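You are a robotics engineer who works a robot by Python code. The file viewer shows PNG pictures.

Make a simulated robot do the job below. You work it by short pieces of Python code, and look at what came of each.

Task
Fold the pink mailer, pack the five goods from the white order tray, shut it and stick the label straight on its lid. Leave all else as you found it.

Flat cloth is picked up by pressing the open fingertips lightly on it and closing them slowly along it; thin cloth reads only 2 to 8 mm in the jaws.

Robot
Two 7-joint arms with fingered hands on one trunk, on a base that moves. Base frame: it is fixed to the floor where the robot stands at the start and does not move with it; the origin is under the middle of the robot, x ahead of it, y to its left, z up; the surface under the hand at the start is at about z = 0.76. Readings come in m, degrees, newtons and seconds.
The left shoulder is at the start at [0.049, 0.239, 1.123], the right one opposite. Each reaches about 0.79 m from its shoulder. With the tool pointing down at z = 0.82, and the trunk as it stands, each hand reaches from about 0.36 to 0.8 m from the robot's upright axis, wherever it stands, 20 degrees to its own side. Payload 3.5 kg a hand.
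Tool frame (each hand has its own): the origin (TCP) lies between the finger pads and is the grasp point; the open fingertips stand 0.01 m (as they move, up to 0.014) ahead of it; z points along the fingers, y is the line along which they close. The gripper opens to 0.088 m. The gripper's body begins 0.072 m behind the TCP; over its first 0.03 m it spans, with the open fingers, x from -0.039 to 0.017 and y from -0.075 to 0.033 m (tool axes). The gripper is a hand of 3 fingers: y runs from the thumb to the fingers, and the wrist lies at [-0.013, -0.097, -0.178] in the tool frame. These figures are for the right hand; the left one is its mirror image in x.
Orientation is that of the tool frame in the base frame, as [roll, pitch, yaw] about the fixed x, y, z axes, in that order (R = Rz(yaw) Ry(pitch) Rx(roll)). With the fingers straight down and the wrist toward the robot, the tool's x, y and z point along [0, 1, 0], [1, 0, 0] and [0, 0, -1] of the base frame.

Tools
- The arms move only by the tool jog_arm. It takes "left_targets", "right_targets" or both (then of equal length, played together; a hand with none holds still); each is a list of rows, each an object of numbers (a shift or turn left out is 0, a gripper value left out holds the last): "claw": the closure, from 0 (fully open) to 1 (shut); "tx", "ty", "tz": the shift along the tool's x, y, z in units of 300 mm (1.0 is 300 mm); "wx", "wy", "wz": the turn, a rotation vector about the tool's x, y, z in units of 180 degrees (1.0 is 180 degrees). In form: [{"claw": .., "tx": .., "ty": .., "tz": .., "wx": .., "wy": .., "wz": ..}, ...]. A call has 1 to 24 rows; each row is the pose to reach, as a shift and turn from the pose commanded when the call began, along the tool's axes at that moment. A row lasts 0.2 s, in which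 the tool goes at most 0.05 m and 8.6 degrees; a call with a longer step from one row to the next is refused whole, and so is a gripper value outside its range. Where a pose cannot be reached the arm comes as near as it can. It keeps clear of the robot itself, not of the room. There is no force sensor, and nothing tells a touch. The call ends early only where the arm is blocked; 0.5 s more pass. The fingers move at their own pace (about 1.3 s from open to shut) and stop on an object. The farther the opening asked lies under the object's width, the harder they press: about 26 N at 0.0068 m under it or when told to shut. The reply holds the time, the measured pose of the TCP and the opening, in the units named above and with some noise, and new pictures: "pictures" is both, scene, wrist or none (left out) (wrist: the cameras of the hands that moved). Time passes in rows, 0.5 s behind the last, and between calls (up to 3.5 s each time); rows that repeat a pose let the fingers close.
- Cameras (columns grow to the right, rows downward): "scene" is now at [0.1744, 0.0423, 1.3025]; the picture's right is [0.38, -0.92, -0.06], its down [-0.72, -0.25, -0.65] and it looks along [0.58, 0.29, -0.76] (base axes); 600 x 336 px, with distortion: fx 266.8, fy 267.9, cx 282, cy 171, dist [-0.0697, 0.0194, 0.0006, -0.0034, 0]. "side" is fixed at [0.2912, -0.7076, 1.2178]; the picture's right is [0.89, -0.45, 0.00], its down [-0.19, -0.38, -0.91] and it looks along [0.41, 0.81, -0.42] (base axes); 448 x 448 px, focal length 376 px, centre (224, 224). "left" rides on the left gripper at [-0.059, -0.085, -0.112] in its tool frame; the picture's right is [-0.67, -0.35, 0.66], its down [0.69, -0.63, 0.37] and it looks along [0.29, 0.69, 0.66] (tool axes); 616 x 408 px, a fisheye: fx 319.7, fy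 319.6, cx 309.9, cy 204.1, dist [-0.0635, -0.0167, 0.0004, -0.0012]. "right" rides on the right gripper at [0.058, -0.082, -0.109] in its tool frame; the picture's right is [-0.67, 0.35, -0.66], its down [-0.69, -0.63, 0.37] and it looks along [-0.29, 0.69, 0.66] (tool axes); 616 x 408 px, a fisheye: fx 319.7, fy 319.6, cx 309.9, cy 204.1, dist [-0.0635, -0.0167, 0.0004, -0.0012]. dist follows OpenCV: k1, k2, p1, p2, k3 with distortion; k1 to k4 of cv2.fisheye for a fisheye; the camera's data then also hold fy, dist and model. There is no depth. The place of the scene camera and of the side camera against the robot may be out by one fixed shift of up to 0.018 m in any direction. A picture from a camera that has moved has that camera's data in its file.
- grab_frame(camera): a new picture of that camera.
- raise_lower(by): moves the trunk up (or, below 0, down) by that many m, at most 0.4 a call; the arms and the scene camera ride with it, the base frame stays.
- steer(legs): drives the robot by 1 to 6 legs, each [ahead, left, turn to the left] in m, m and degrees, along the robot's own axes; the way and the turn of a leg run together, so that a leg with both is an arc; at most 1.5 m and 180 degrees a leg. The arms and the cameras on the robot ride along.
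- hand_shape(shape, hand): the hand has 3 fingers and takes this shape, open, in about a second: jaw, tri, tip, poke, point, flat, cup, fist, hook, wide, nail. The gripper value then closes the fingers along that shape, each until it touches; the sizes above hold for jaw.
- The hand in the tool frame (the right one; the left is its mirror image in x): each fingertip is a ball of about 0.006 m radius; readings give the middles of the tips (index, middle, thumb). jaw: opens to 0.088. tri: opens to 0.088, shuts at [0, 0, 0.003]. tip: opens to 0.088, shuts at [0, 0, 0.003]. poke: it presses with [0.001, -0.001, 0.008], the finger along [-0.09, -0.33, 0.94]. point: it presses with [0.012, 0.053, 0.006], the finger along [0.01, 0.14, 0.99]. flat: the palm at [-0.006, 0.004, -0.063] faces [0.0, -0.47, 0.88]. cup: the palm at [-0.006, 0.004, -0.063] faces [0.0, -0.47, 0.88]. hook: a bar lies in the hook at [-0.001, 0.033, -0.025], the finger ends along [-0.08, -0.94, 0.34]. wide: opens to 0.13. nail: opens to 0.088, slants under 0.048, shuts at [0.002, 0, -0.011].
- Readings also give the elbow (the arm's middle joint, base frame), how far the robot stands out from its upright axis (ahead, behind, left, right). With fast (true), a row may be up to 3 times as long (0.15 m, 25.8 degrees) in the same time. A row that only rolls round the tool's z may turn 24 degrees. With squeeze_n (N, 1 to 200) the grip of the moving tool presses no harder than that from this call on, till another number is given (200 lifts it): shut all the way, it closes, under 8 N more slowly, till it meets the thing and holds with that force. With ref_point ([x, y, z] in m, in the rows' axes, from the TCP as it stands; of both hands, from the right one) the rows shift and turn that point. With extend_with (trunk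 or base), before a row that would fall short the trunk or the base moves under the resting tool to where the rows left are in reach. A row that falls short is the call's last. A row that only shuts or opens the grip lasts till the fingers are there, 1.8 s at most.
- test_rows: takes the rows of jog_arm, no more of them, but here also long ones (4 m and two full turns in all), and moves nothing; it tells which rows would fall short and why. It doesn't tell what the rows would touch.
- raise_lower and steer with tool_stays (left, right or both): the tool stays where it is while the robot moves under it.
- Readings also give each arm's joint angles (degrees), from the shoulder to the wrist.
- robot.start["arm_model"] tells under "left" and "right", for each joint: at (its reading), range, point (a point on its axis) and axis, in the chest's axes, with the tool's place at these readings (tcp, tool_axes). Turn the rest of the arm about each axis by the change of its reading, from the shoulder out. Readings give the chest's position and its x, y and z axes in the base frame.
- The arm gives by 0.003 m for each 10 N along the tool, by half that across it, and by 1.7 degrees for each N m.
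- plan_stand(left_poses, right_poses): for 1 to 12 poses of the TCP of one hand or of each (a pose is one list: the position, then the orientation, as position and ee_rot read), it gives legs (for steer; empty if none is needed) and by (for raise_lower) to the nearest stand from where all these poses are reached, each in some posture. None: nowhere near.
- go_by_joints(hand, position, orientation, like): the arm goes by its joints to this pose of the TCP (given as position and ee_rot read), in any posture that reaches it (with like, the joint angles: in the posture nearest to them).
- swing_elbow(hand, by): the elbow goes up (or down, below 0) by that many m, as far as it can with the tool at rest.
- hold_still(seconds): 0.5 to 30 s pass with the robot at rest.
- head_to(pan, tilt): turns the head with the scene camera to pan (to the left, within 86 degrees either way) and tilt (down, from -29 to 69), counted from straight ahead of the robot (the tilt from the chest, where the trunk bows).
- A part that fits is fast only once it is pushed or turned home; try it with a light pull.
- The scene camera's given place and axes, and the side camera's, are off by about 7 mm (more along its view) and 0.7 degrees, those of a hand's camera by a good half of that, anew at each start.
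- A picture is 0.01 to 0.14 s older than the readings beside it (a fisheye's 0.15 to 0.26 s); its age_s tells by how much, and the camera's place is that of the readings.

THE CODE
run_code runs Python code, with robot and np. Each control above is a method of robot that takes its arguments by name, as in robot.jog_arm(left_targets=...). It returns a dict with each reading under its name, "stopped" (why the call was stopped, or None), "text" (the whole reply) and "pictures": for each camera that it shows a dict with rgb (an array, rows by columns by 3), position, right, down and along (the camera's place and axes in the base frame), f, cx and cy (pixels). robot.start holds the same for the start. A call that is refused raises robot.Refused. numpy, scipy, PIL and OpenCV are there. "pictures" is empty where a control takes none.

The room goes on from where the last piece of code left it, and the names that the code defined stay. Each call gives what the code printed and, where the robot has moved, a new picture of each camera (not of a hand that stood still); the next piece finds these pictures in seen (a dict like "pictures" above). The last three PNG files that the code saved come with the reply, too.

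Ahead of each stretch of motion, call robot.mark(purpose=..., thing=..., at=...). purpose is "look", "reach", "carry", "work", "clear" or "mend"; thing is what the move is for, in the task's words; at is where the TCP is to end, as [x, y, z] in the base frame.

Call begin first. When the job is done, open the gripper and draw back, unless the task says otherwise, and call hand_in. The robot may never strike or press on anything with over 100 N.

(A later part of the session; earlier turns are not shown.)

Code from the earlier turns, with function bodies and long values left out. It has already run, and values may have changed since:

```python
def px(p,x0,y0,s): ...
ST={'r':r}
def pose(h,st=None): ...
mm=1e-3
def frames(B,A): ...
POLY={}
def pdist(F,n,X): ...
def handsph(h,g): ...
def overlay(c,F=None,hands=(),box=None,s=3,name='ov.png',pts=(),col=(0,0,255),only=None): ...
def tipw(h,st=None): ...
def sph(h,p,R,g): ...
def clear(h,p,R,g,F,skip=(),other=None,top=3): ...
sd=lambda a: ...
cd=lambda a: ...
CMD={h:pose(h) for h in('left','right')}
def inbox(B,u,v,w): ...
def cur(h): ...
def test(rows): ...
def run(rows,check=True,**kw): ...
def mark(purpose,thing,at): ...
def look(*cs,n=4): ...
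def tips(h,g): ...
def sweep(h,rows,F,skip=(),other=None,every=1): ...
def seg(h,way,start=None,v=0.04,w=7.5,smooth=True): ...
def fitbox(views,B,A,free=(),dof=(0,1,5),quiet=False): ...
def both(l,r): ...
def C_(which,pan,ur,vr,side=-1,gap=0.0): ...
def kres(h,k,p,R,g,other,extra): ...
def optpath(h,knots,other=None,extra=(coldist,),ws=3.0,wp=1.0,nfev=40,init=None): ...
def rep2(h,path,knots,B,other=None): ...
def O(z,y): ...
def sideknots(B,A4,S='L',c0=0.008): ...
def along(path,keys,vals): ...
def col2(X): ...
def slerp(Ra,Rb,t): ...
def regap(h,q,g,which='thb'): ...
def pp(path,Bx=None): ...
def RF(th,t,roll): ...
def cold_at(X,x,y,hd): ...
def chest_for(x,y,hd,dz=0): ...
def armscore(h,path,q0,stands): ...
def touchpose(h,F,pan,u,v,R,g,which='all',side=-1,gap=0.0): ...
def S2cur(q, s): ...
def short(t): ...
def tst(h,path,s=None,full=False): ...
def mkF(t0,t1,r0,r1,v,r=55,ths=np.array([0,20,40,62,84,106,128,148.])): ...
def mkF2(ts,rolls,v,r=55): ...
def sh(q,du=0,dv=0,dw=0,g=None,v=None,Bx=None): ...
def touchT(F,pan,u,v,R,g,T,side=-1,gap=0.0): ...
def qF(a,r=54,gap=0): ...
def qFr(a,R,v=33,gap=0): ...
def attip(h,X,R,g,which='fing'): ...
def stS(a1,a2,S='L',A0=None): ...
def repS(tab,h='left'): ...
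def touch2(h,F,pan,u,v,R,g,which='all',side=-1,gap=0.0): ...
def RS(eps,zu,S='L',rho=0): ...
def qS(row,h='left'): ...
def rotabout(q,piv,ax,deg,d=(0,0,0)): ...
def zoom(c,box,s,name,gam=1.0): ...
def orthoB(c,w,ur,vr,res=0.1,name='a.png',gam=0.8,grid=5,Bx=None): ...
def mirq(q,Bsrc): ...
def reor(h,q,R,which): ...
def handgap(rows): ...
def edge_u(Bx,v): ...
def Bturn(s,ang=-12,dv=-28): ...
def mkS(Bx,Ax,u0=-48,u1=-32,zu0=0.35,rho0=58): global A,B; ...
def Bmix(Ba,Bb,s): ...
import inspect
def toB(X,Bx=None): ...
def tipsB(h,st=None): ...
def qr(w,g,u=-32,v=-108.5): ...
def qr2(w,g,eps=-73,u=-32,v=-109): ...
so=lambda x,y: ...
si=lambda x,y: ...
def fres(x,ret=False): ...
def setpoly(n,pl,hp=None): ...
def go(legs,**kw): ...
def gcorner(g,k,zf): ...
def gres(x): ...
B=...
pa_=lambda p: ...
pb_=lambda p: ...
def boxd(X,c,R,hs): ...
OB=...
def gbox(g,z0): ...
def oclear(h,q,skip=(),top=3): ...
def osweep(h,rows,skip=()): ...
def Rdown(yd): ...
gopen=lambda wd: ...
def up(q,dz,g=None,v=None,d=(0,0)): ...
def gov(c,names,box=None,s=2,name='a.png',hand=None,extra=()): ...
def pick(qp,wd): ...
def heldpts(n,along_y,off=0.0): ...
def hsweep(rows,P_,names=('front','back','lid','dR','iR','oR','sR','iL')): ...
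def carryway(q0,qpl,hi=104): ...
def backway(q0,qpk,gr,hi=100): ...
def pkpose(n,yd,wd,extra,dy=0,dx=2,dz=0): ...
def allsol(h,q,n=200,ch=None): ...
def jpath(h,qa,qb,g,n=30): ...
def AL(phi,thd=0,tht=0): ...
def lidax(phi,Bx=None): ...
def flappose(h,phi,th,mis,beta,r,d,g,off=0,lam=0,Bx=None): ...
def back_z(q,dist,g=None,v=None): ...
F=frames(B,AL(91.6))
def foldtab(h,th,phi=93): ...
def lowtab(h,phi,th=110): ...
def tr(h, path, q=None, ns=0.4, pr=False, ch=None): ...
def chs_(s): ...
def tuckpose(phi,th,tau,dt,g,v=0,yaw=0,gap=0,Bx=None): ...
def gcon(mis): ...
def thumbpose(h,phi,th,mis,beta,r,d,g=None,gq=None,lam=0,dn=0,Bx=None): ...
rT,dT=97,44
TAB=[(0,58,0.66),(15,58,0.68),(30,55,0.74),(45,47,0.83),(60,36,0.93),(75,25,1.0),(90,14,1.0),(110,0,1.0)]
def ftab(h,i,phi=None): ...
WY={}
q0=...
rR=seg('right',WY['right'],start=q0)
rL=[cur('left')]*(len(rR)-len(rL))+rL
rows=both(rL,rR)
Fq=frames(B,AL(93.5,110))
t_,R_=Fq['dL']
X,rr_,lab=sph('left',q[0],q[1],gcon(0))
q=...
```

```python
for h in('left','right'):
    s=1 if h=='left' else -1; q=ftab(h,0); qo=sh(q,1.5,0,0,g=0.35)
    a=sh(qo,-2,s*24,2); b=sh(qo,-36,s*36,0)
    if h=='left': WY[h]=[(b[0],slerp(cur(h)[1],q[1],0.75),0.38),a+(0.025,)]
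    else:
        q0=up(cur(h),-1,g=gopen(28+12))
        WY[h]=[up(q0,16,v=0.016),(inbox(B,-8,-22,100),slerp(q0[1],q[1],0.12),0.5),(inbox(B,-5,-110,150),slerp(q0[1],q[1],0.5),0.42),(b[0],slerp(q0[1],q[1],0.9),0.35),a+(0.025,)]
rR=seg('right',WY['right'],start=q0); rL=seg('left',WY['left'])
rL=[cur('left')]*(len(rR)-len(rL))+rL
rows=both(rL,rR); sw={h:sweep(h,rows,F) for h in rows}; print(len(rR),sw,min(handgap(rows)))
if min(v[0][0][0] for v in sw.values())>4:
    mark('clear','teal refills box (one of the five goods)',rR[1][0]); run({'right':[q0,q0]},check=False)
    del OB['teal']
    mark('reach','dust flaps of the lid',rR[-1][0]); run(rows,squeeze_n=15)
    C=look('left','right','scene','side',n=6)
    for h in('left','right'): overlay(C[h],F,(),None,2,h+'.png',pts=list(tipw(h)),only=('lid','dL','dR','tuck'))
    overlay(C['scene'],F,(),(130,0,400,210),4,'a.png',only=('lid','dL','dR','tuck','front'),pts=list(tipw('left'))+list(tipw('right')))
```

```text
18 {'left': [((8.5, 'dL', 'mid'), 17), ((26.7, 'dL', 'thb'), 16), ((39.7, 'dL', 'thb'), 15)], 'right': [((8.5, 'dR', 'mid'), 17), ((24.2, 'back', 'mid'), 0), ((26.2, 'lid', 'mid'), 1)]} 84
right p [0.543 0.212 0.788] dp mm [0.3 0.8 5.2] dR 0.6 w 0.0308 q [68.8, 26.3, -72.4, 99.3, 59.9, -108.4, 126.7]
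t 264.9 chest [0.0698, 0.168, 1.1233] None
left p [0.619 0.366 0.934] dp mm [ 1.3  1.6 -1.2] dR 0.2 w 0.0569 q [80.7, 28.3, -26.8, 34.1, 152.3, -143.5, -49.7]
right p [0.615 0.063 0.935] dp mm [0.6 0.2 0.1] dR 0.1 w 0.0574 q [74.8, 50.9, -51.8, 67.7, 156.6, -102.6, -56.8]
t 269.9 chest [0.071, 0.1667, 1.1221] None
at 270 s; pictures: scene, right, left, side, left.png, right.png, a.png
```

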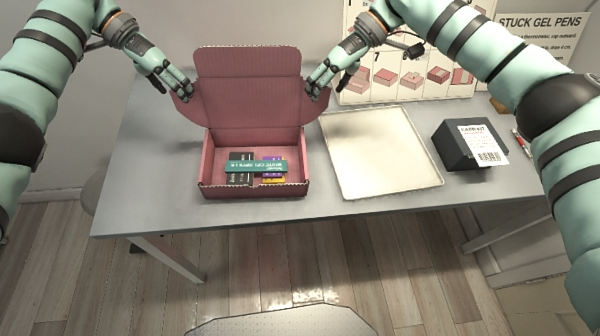

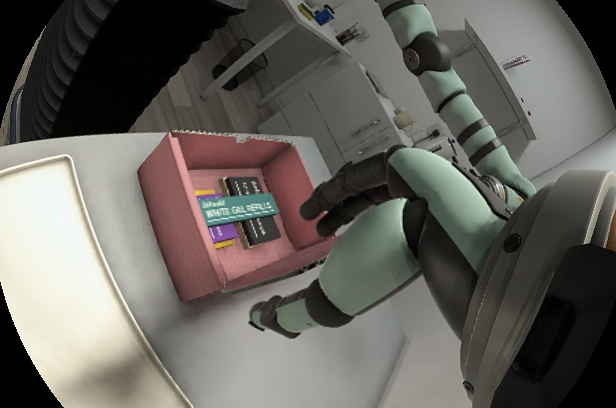

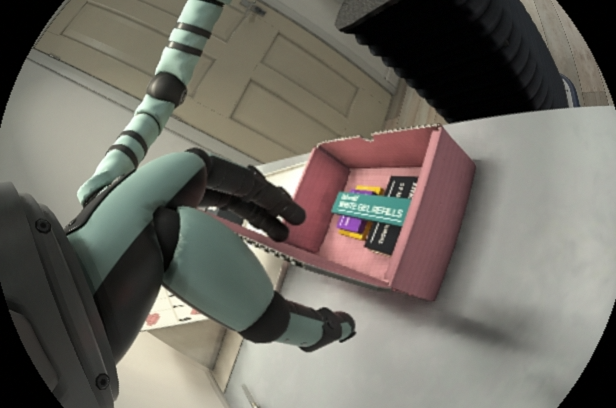

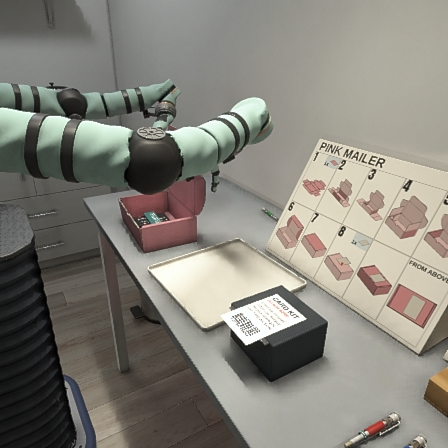

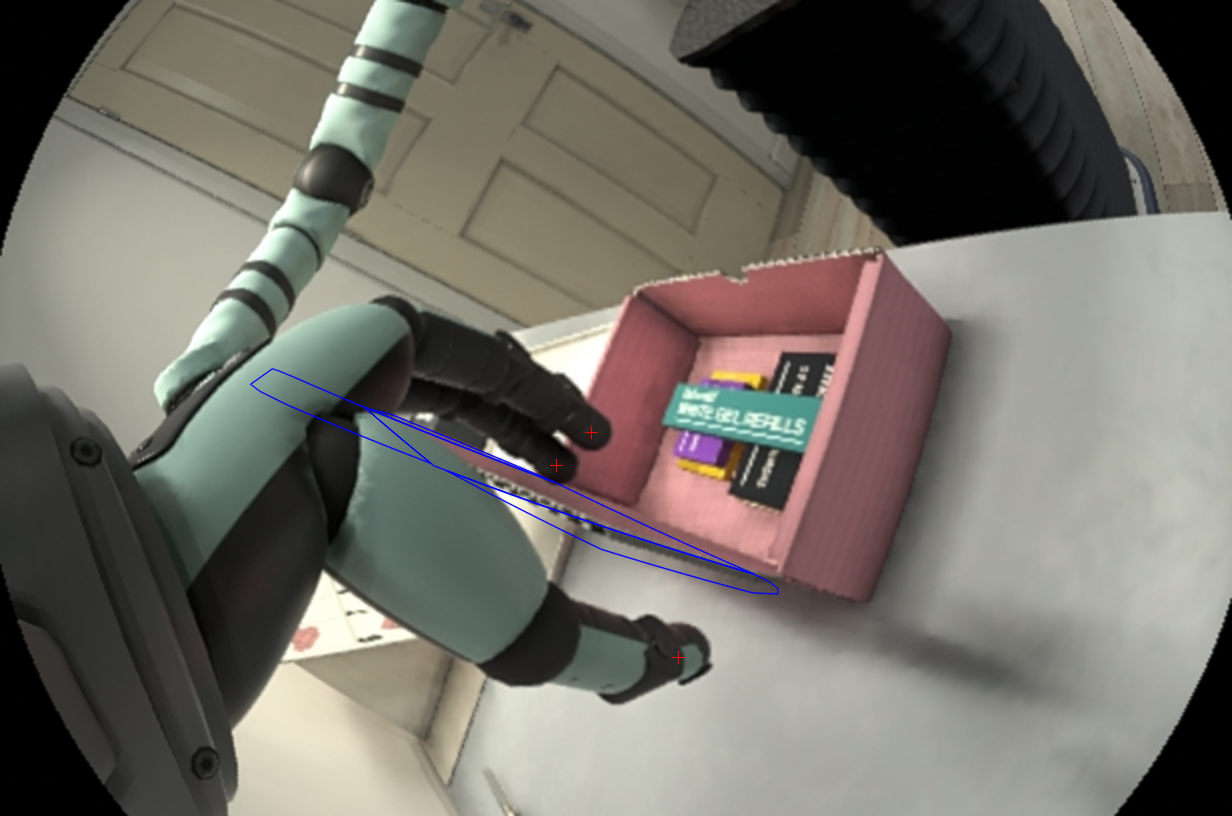

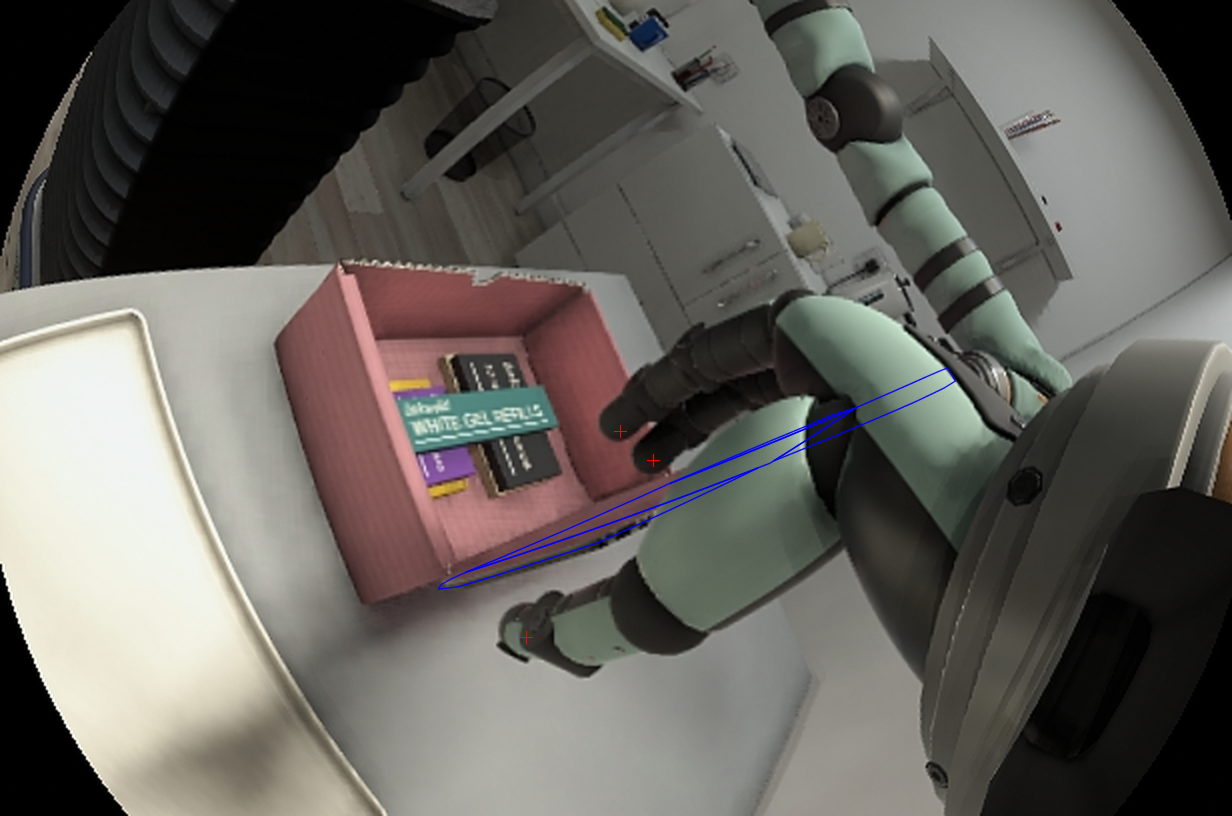

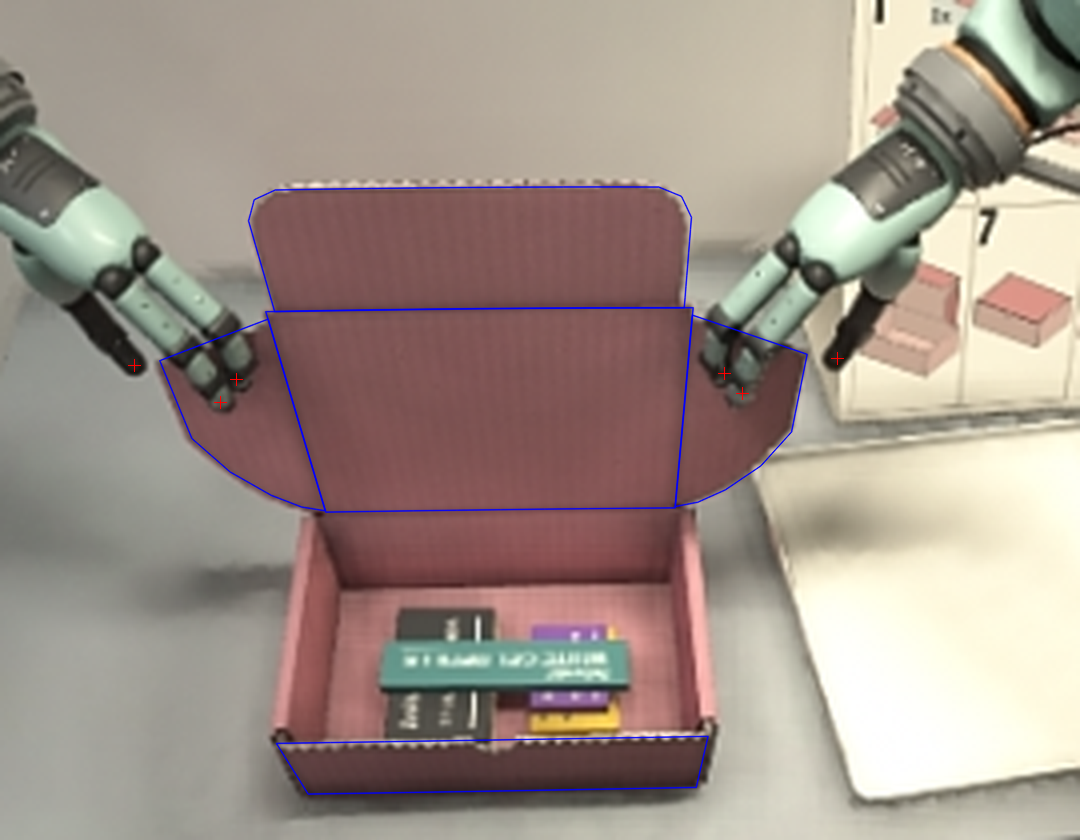

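```python
rows={}
for h in('left','right'):
    du=-1.5 if h=='left' else 0; q=sh(ftab(h,0),du)
    rows[h]=seg(h,[sh(q,0.5,0,0,g=0.42,v=0.012),sh(q,g=0.66)])+seg(h,[sh(ftab(h,i),du)+(0.006,) for i in(1,2,3)],start=q)
rows=both(rows['left'],rows['right']); print(len(rows['left']),[round(q[2],2) for q in rows['left']])
mark('work','dust flaps of the lid',rows['right'][-1][0]); run(rows)
for h in rows: print(h,tipsB(h).round(0).tolist(),ST['r'][h+'_fingertips'])
C=look('left','right','scene','side',n=4); F=frames(B,AL(93.5,45))
for h in('left','right'): overlay(C[h],F,(),(150,100,480,380),3,h+'.png',pts=list(tipw(h)),only=('lid','dL','dR','front'))
overlay(C['scene'],F,(),(130,0,400,210),4,'a.png',only=('lid','dL','dR','tuck','front'),pts=list(tipw('left'))+list(tipw('right')))
```

```text
15 [0.38, 0.41, 0.5, 0.66, 0.66, 0.67, 0.67, 0.68, 0.68, 0.7, 0.71, 0.73, 0.75, 0.79, 0.83]
left p [0.598 0.337 0.932] dp mm [ 0.9  1.4 -2.5] dR 0.1 w 0.0164 q [57.8, 35.6, -18.5, 81.5, 120.9, -101.2, -29.5]
right p [0.597 0.094 0.934] dp mm [ 0.5  1.6 -0.8] dR 0.4 w 0.0163 q [62.7, 59.8, -45.3, 98.4, 119.9, -62.3, -28.0]
t 274.7 chest [0.0707, 0.1669, 1.1223] None
left [[46.0, 118.0, 171.0], [62.0, 105.0, 173.0], [54.0, 129.0, 170.0]] [[-0.0052, 0.0042, 0.0], [0.0097, 0.0175, 0.0035], [0.0027, -0.0067, -0.0005]]
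right [[48.0, -115.0, 173.0], [62.0, -99.0, 175.0], [54.0, -126.0, 172.0]] [[0.0049, 0.0041, -0.0002], [-0.0091, 0.0206, 0.0036], [-0.0015, -0.0067, -0.0004]]
at 275 s; pictures: scene, right, left, side, left.png, right.png, a.png
```

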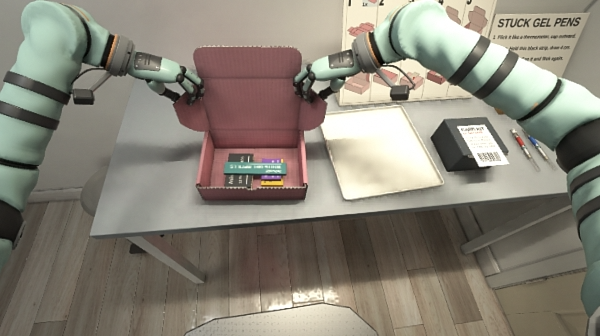

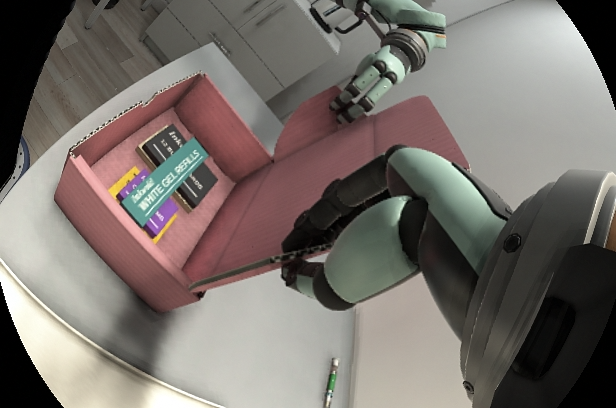

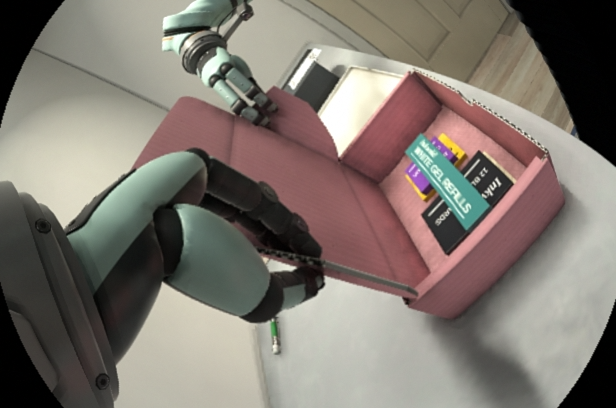

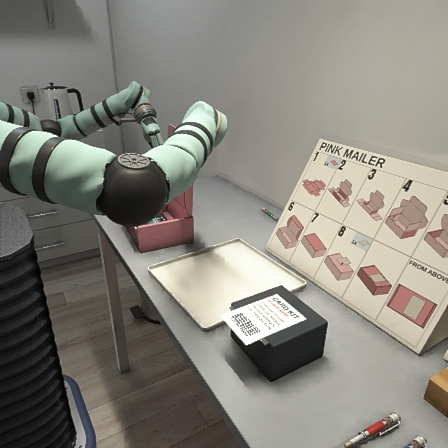

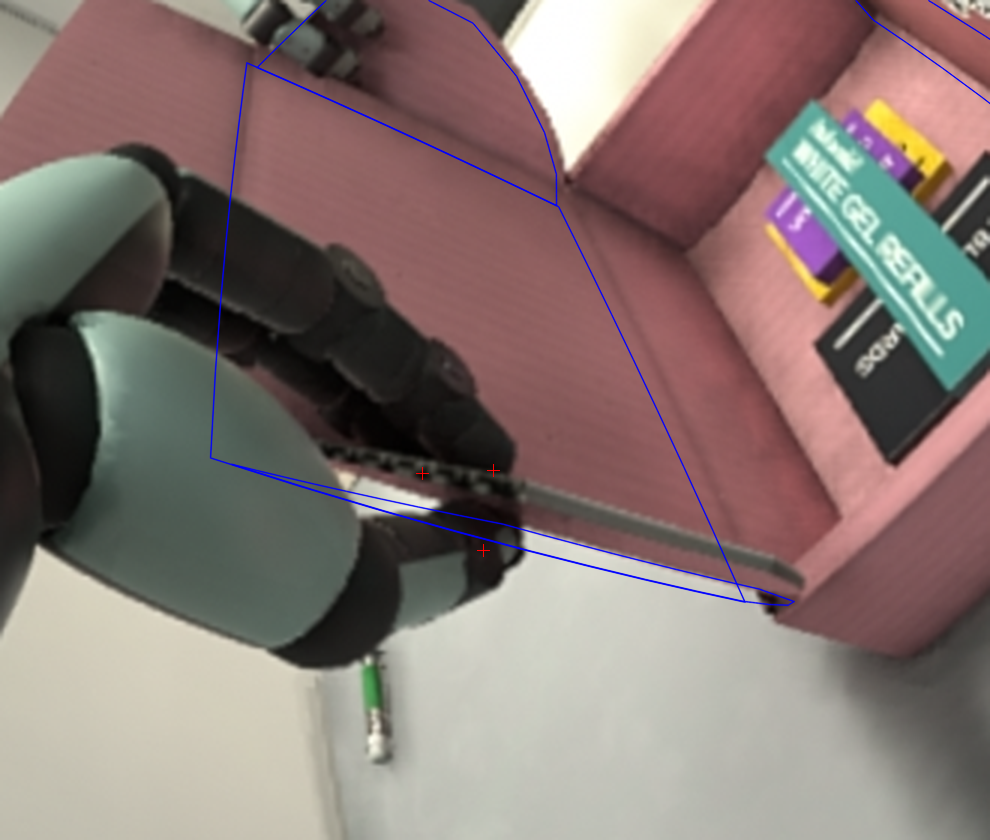

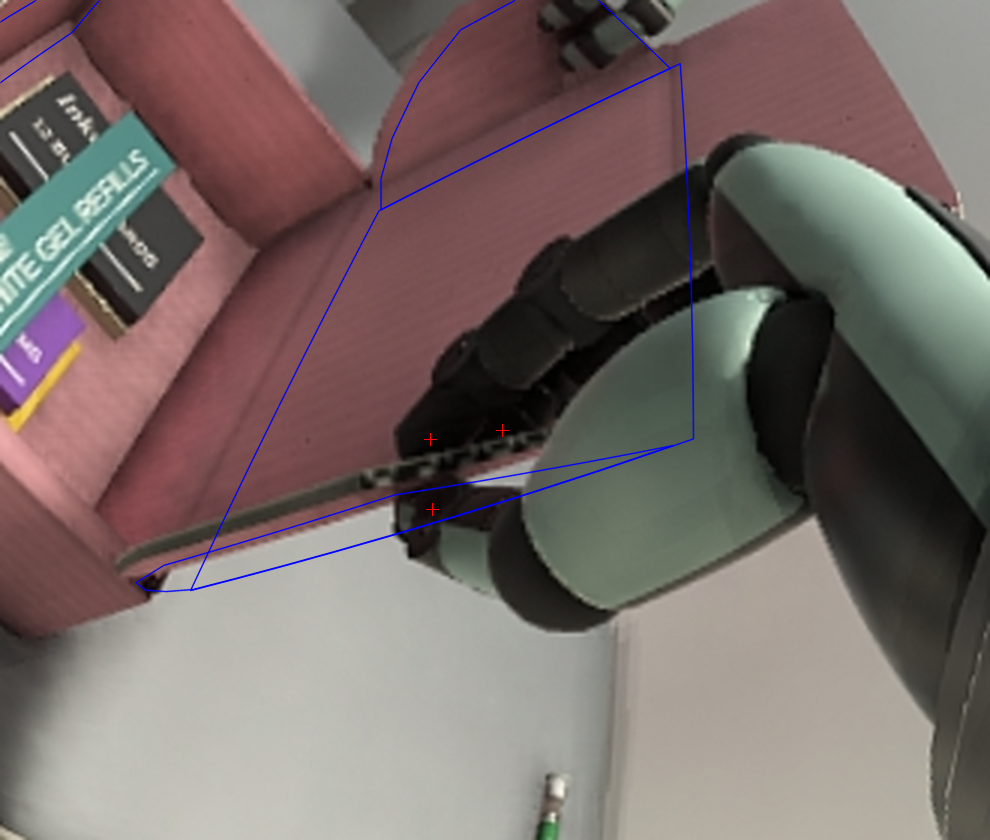

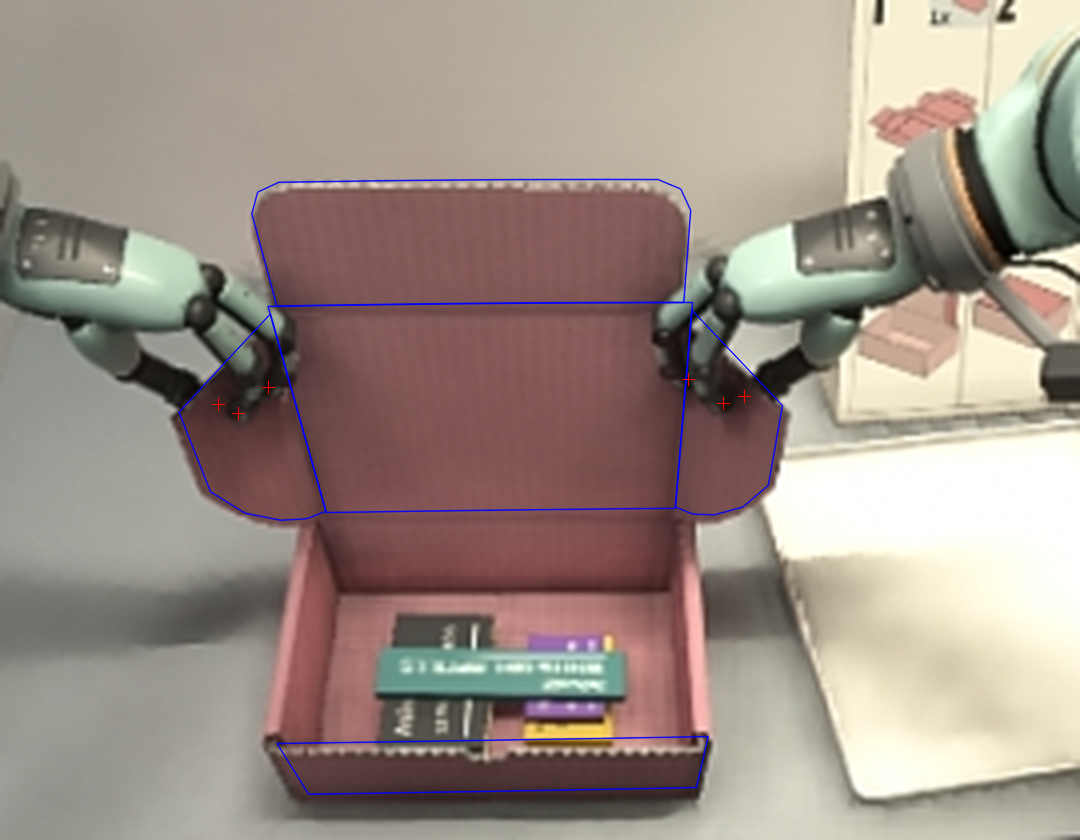

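```python
s4=lambda x,y:px((x,y),130,0,4); h3=lambda x,y:px((x,y),150,100,3)
Bprev=B
B,A10=fitbox([(C['scene'],{('tuck',340.3,0):s4(470,186),('dL',251.3,159):s4(172,418),('dL',199.5,159):s4(203,497),('dR',251.3,-159):s4(790,413),('dR',199.5,-159):s4(775,490),('base',-73,110):s4(300,798),('base',-73,-110):s4(697,792),('front',-140,108):s4(270,750),('front',-140,-108):s4(706,742),('base',71,101.5):s4(338,594),('base',71,-101.5):s4(672,590)}),
 (C['left'],{('back',141,-101):h3(570,181),('base',71,-101.5):h3(690,249),('base',73,111):h3(903,657),('dL',251.3,159):h3(520,488)}),
 (C['right'],{('back',141,101):h3(370,184),('base',71,101.5):h3(258,250),('base',73,-111):h3(40,637),('dR',251.3,-159):h3(363,477)})],B,AL(93.5,45),free=('lid','dL','dR'))
Fq=frames(B,A10)
for h,k in(('left','dL'),('right','dR')):
    t_,R_=Fq[k]; print(h,(((tipw(h)-t_)@R_)/mm-[141.1,100.1*(1 if h=='left' else -1),0]).round(1).tolist(),(((pose(h)[0]-t_)@R_)/mm).round(1))
```

```text
box [0.538 0.216 0.761] rpy [ 0.   0.  -1.7] {'back': 90.3, 'lid': -4.5, 'ebL': 90.0, 'ebR': 90.0, 'oL': 90.0, 'front': 85.8, 'efL': 90.0, 'efR': 90.0, 'sL': 90.0, 'iL': 90.0, 'oR': 90.0, 'sR': 90.0, 'iR': 90.0, 'dL': 47.8, 'dR': 41.5, 'tuck': 0.0} res [0.3 2.  2.2 0.6 1.2 1.5 2.9 0.8 2.8 2.1 1.  2.6 2.6 0.7 0.7 5.4 6.1 3.5 0.7]
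left [[100.4, 32.7, 5.4], [103.3, 12.6, 4.2], [100.1, 34.9, -7.9]] [241.6 132.1  -1.2]
right [[102.7, -26.4, 6.6], [105.7, -4.7, 6.8], [101.9, -30.3, -5.3]] [ 243.7 -126.4    0.2]
at 275 s; pictures: none, as the robot has not moved
```

```python
VW=[(C['scene'],{('tuck',340.3,0):s4(470,186),('dL',251.3,159):s4(172,418),('dR',251.3,-159):s4(790,413),('base',-73,110):s4(300,798),('base',-73,-110):s4(697,792),('front',-140,108):s4(270,750),('front',-140,-108):s4(706,742),('base',71,101.5):s4(338,594),('base',71,-101.5):s4(672,590)}),
 (C['left'],{('back',141,-101):h3(570,181),('base',71,-101.5):h3(690,249),('base',73,111):h3(903,657),('dL',251.3,159):h3(520,488)}),
 (C['right'],{('back',141,101):h3(370,184),('base',71,101.5):h3(258,250),('base',73,-111):h3(40,637),('dR',251.3,-159):h3(363,477)})]
B6_,A6_=fitbox(VW,B,A10,free=('lid','dL','dR'),dof=(0,1,2,3,4,5))
overlay(C['side'],frames(B,A10),(),(110,160,230,270),9,'a.png',only=('oR','front'))
overlay(C['left'],frames(B,A10),(),(300,40,600,340),4,'b.png',only=('oL','front','iR','back','dR'))
overlay(C['right'],frames(B,A10),(),(30,40,330,340),4,'c.png',only=('oR','front','iL','back','dL'))
```

```text
box [0.537 0.216 0.766] rpy [ 0.5  0.5 -0.8] {'back': 90.3, 'lid': -2.0, 'ebL': 90.0, 'ebR': 90.0, 'oL': 90.0, 'front': 85.8, 'efL': 90.0, 'efR': 90.0, 'sL': 90.0, 'iL': 90.0, 'oR': 90.0, 'sR': 90.0, 'iR': 90.0, 'dL': 42.1, 'dR': 39.5, 'tuck': 0.0} res [0.9 1.  0.7 1.8 2.2 0.6 1.5 0.9 0.8 2.5 2.4 2.1 0.3 2.8 2.5 1.2 0.2]
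at 275 s; pictures: a.png, b.png, c.png
```

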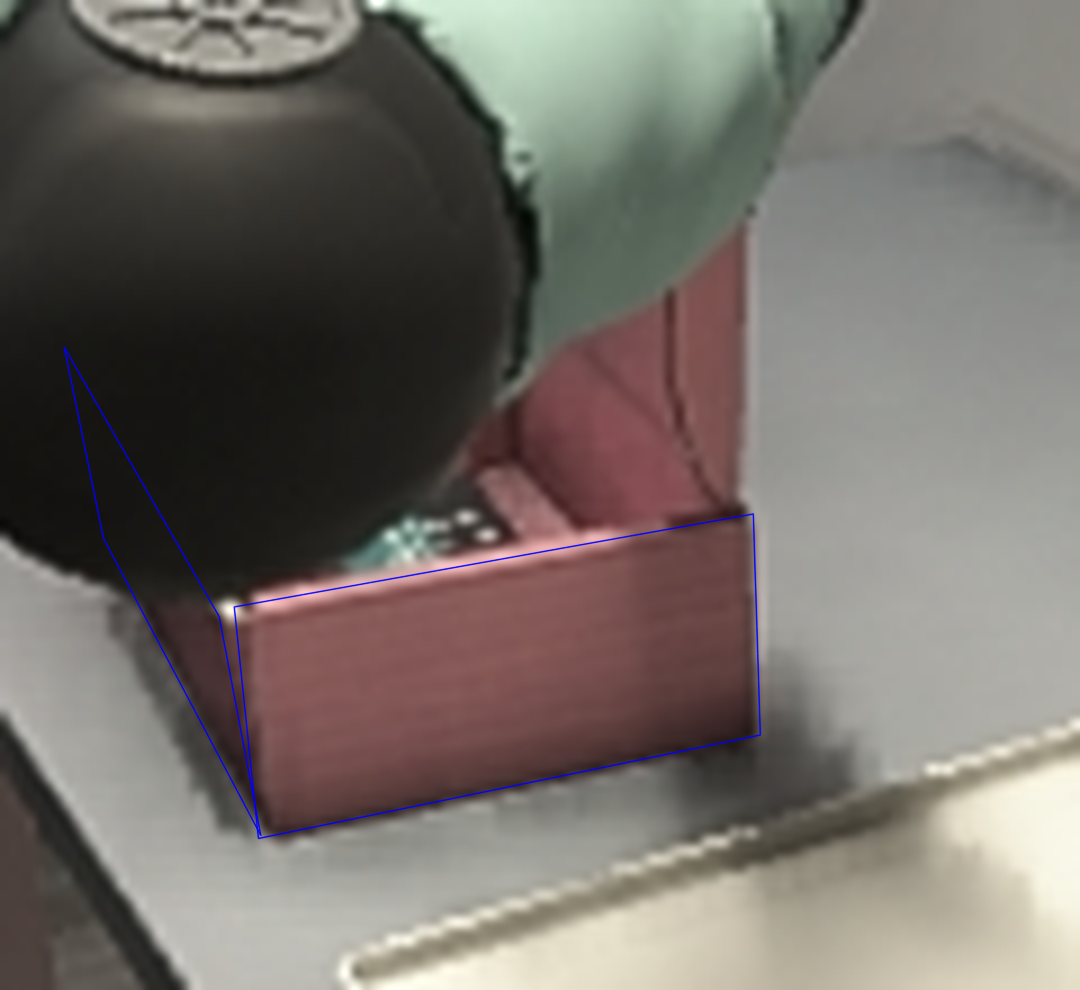

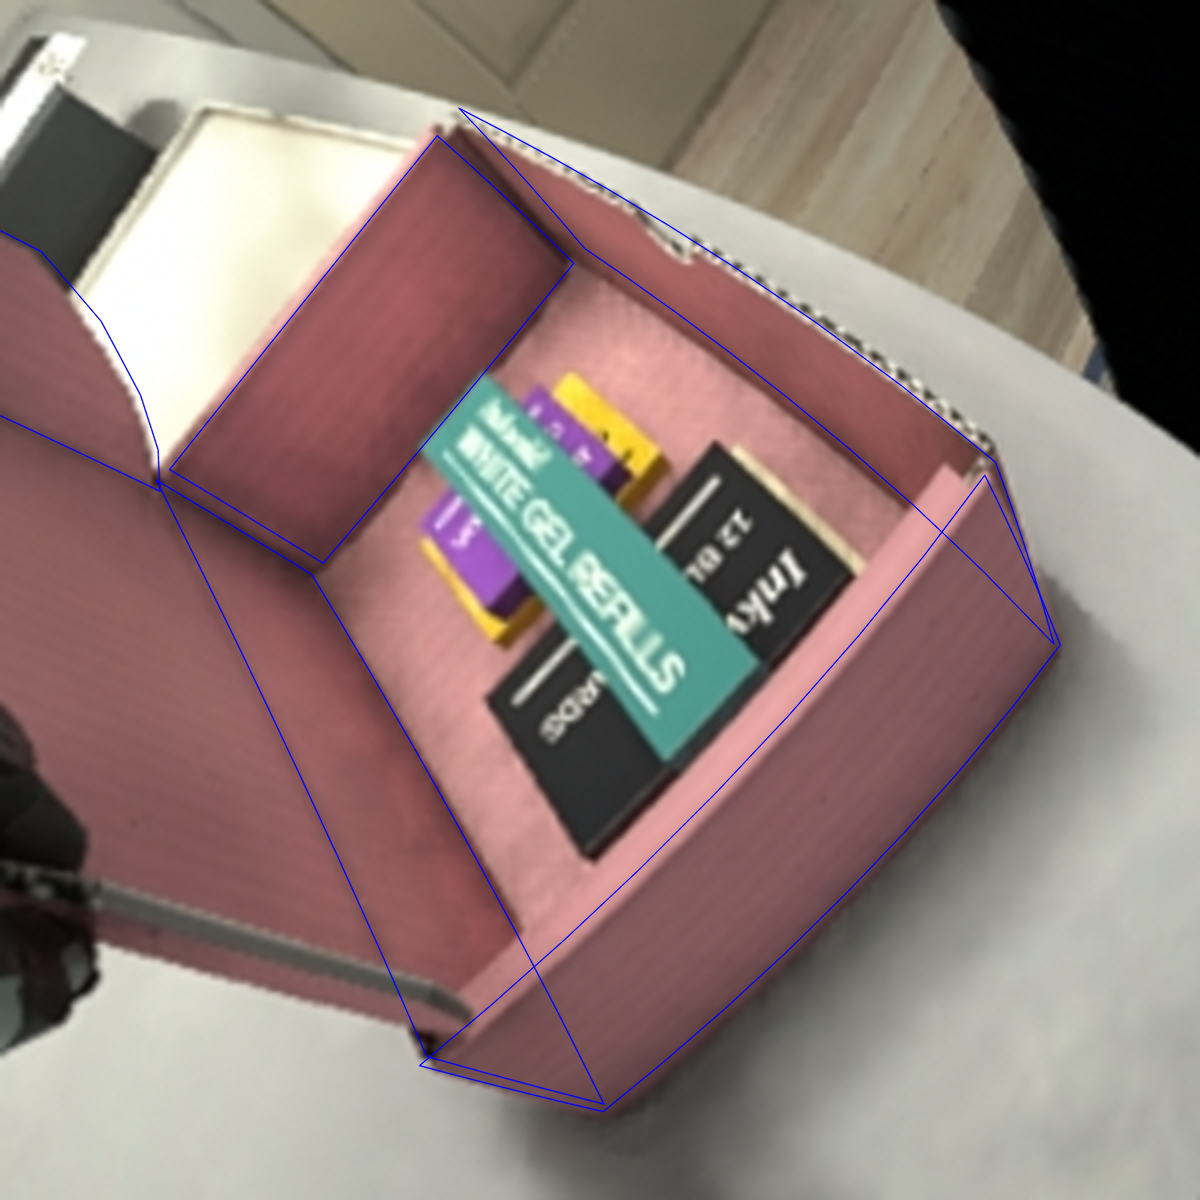

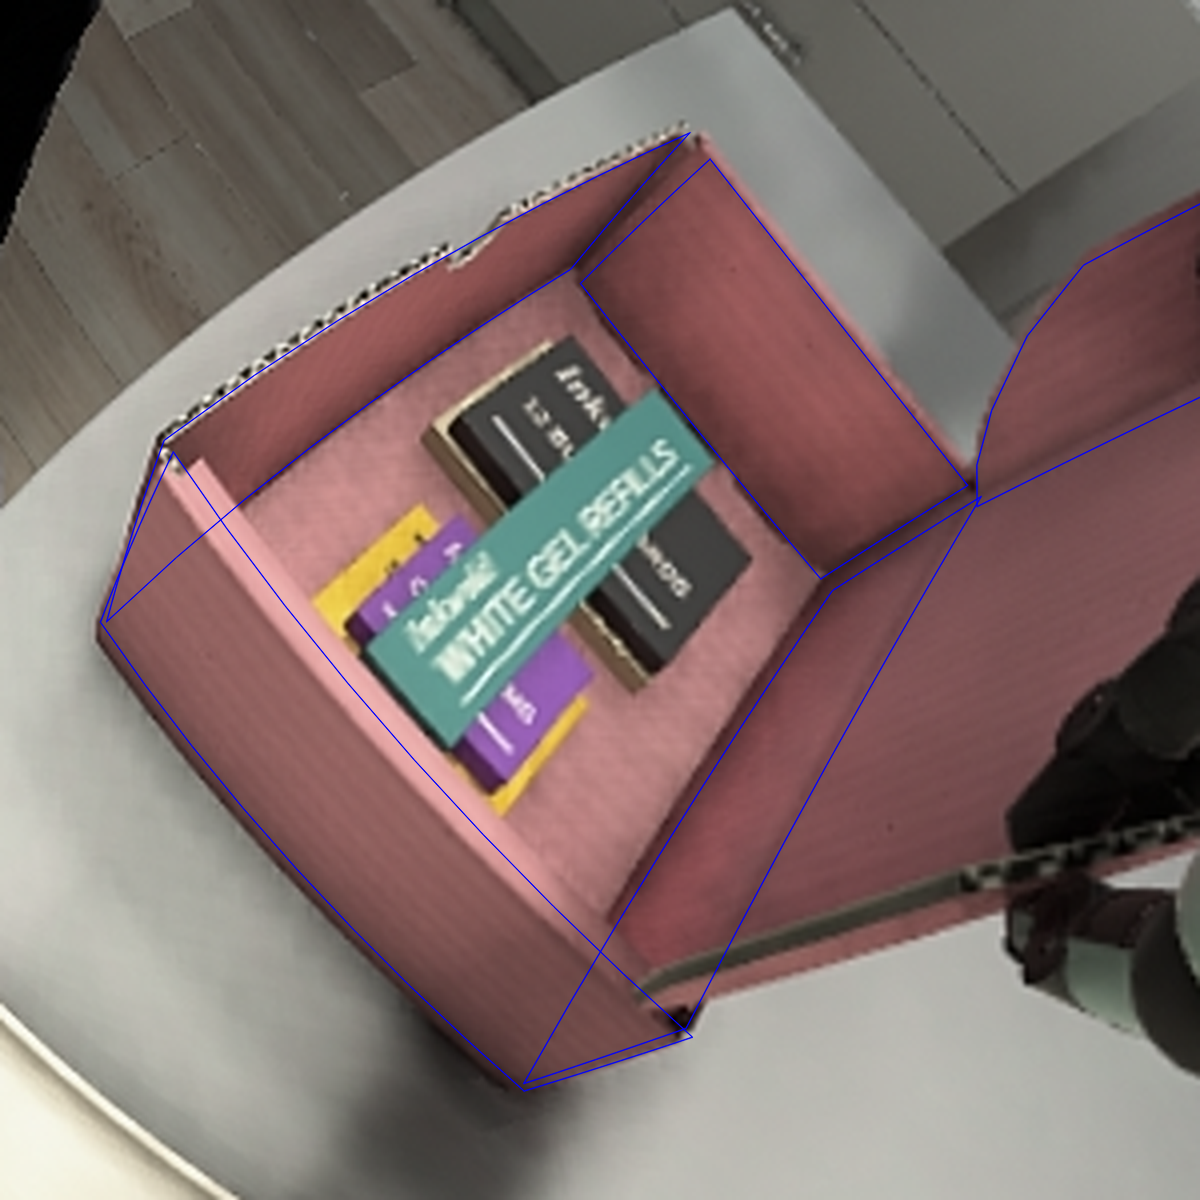

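```python
PIN={}
A10.update(dL=45,dR=42); Fq=frames(B,A10); phi0=180-A10['back']-A10['lid']; print(phi0)
for h,k,s in(('left','dL',1),('right','dR',-1)):
    t_,R_=Fq[k]; L=((CMD[h][0]-t_)@R_)/mm; PIN[h]=(L[0]-141.1,s*L[1]-100.1,L[2]); print(h,np.round(PIN[h],1))
def pinpose(h,phi,th,mis,beta,g=1.0,Bx=None):
    s=1 if h=='left' else -1; H,er,ev,en=lidax(phi,Bx); r,d,o=PIN[h]
    f=s*ev*cd(th)+en*sd(th)
    return (H+(r*er+s*100.1*ev+d*f)*mm,flappose(h,phi,th,mis,beta,r,d,1,Bx=Bx)[1],g)
rows={}
for h,ms in(('left',[34,22,11,0]),('right',[36,26,18,10])):
    rows[h]=seg(h,[pinpose(h,phi0,th,m_,b_)+(0.007,) for th,m_,b_ in zip((60,75,90,107),ms,(18,19,19.5,20))])
    print(h,[toB(q[0]).round(0).tolist()[0] for q in [cur(h)]+rows[h]])
rows=both(rows['left'],rows['right'])
mark('work','dust flaps of the lid',rows['right'][-1][0]); run(rows)
for h in rows: print(h,tipsB(h).round(0).tolist(),ST['r'][h+'_fingertips'])
C=look('left','right','scene','side',n=4); F=frames(B,AL(phi0,107))
overlay(C['left'],F,(),(200,30,580,380),3,'left.png',pts=list(tipw('left')),only=('lid','dL','dR','front'))
overlay(C['right'],F,(),(40,30,420,380),3,'right.png',pts=list(tipw('right')),only=('lid','dL','dR','front'))
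overlay(C['scene'],F,(),(150,20,360,210),5,'a.png',only=('lid','dL','dR','tuck','front'),pts=list(tipw('left'))+list(tipw('right')))
```

```text
94.16259163958213
left [103.   31.8   2.1]
right [103.4  27.8  -0.7]
left [[56.0, 121.0, 173.0], [53.0, 117.0, 173.0], [50.0, 112.0, 174.0], [49.0, 108.0, 174.0], [48.0, 103.0, 174.0], [48.0, 99.0, 174.0], [48.0, 95.0, 174.0], [49.0, 91.0, 174.0]]
right [[61.0, -121.0, 173.0], [58.0, -118.0, 173.0], [56.0, -114.0, 174.0], [54.0, -111.0, 174.0], [53.0, -108.0, 174.0], [52.0, -105.0, 174.0], [52.0, -102.0, 174.0], [52.0, -99.0, 174.0], [52.0, -97.0, 174.0], [52.0, -94.0, 174.0], [53.0, -92.0, 174.0]]
left p [0.591 0.307 0.934] dp mm [ 0.9  2.2 -1.1] dR 0.4 w 0.0058 q [58.9, 35.9, -26.7, 99.2, 94.9, -97.6, -3.9]
right p [0.589 0.121 0.935] dp mm [ 0.  -0.8  0.2] dR 0.4 w 0.007 q [75.2, 57.7, -59.2, 113.5, 78.9, -71.1, 34.8]
t 277.2 chest [0.071, 0.1669, 1.1214] None
left [[48.0, 88.0, 170.0], [61.0, 90.0, 174.0], [49.0, 100.0, 170.0]] [[-0.0039, 0.0039, 0.0016], [0.0092, 0.0057, 0.0015], [0.0004, -0.0067, 0.0025]]
right [[51.0, -88.0, 171.0], [64.0, -90.0, 176.0], [52.0, -99.0, 174.0]] [[0.0044, 0.0033, 0.0018], [-0.0086, 0.0078, 0.001], [-0.0014, -0.0059, 0.0007]]
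at 277 s; pictures: scene, right, left, side, left.png, right.png, a.png
```

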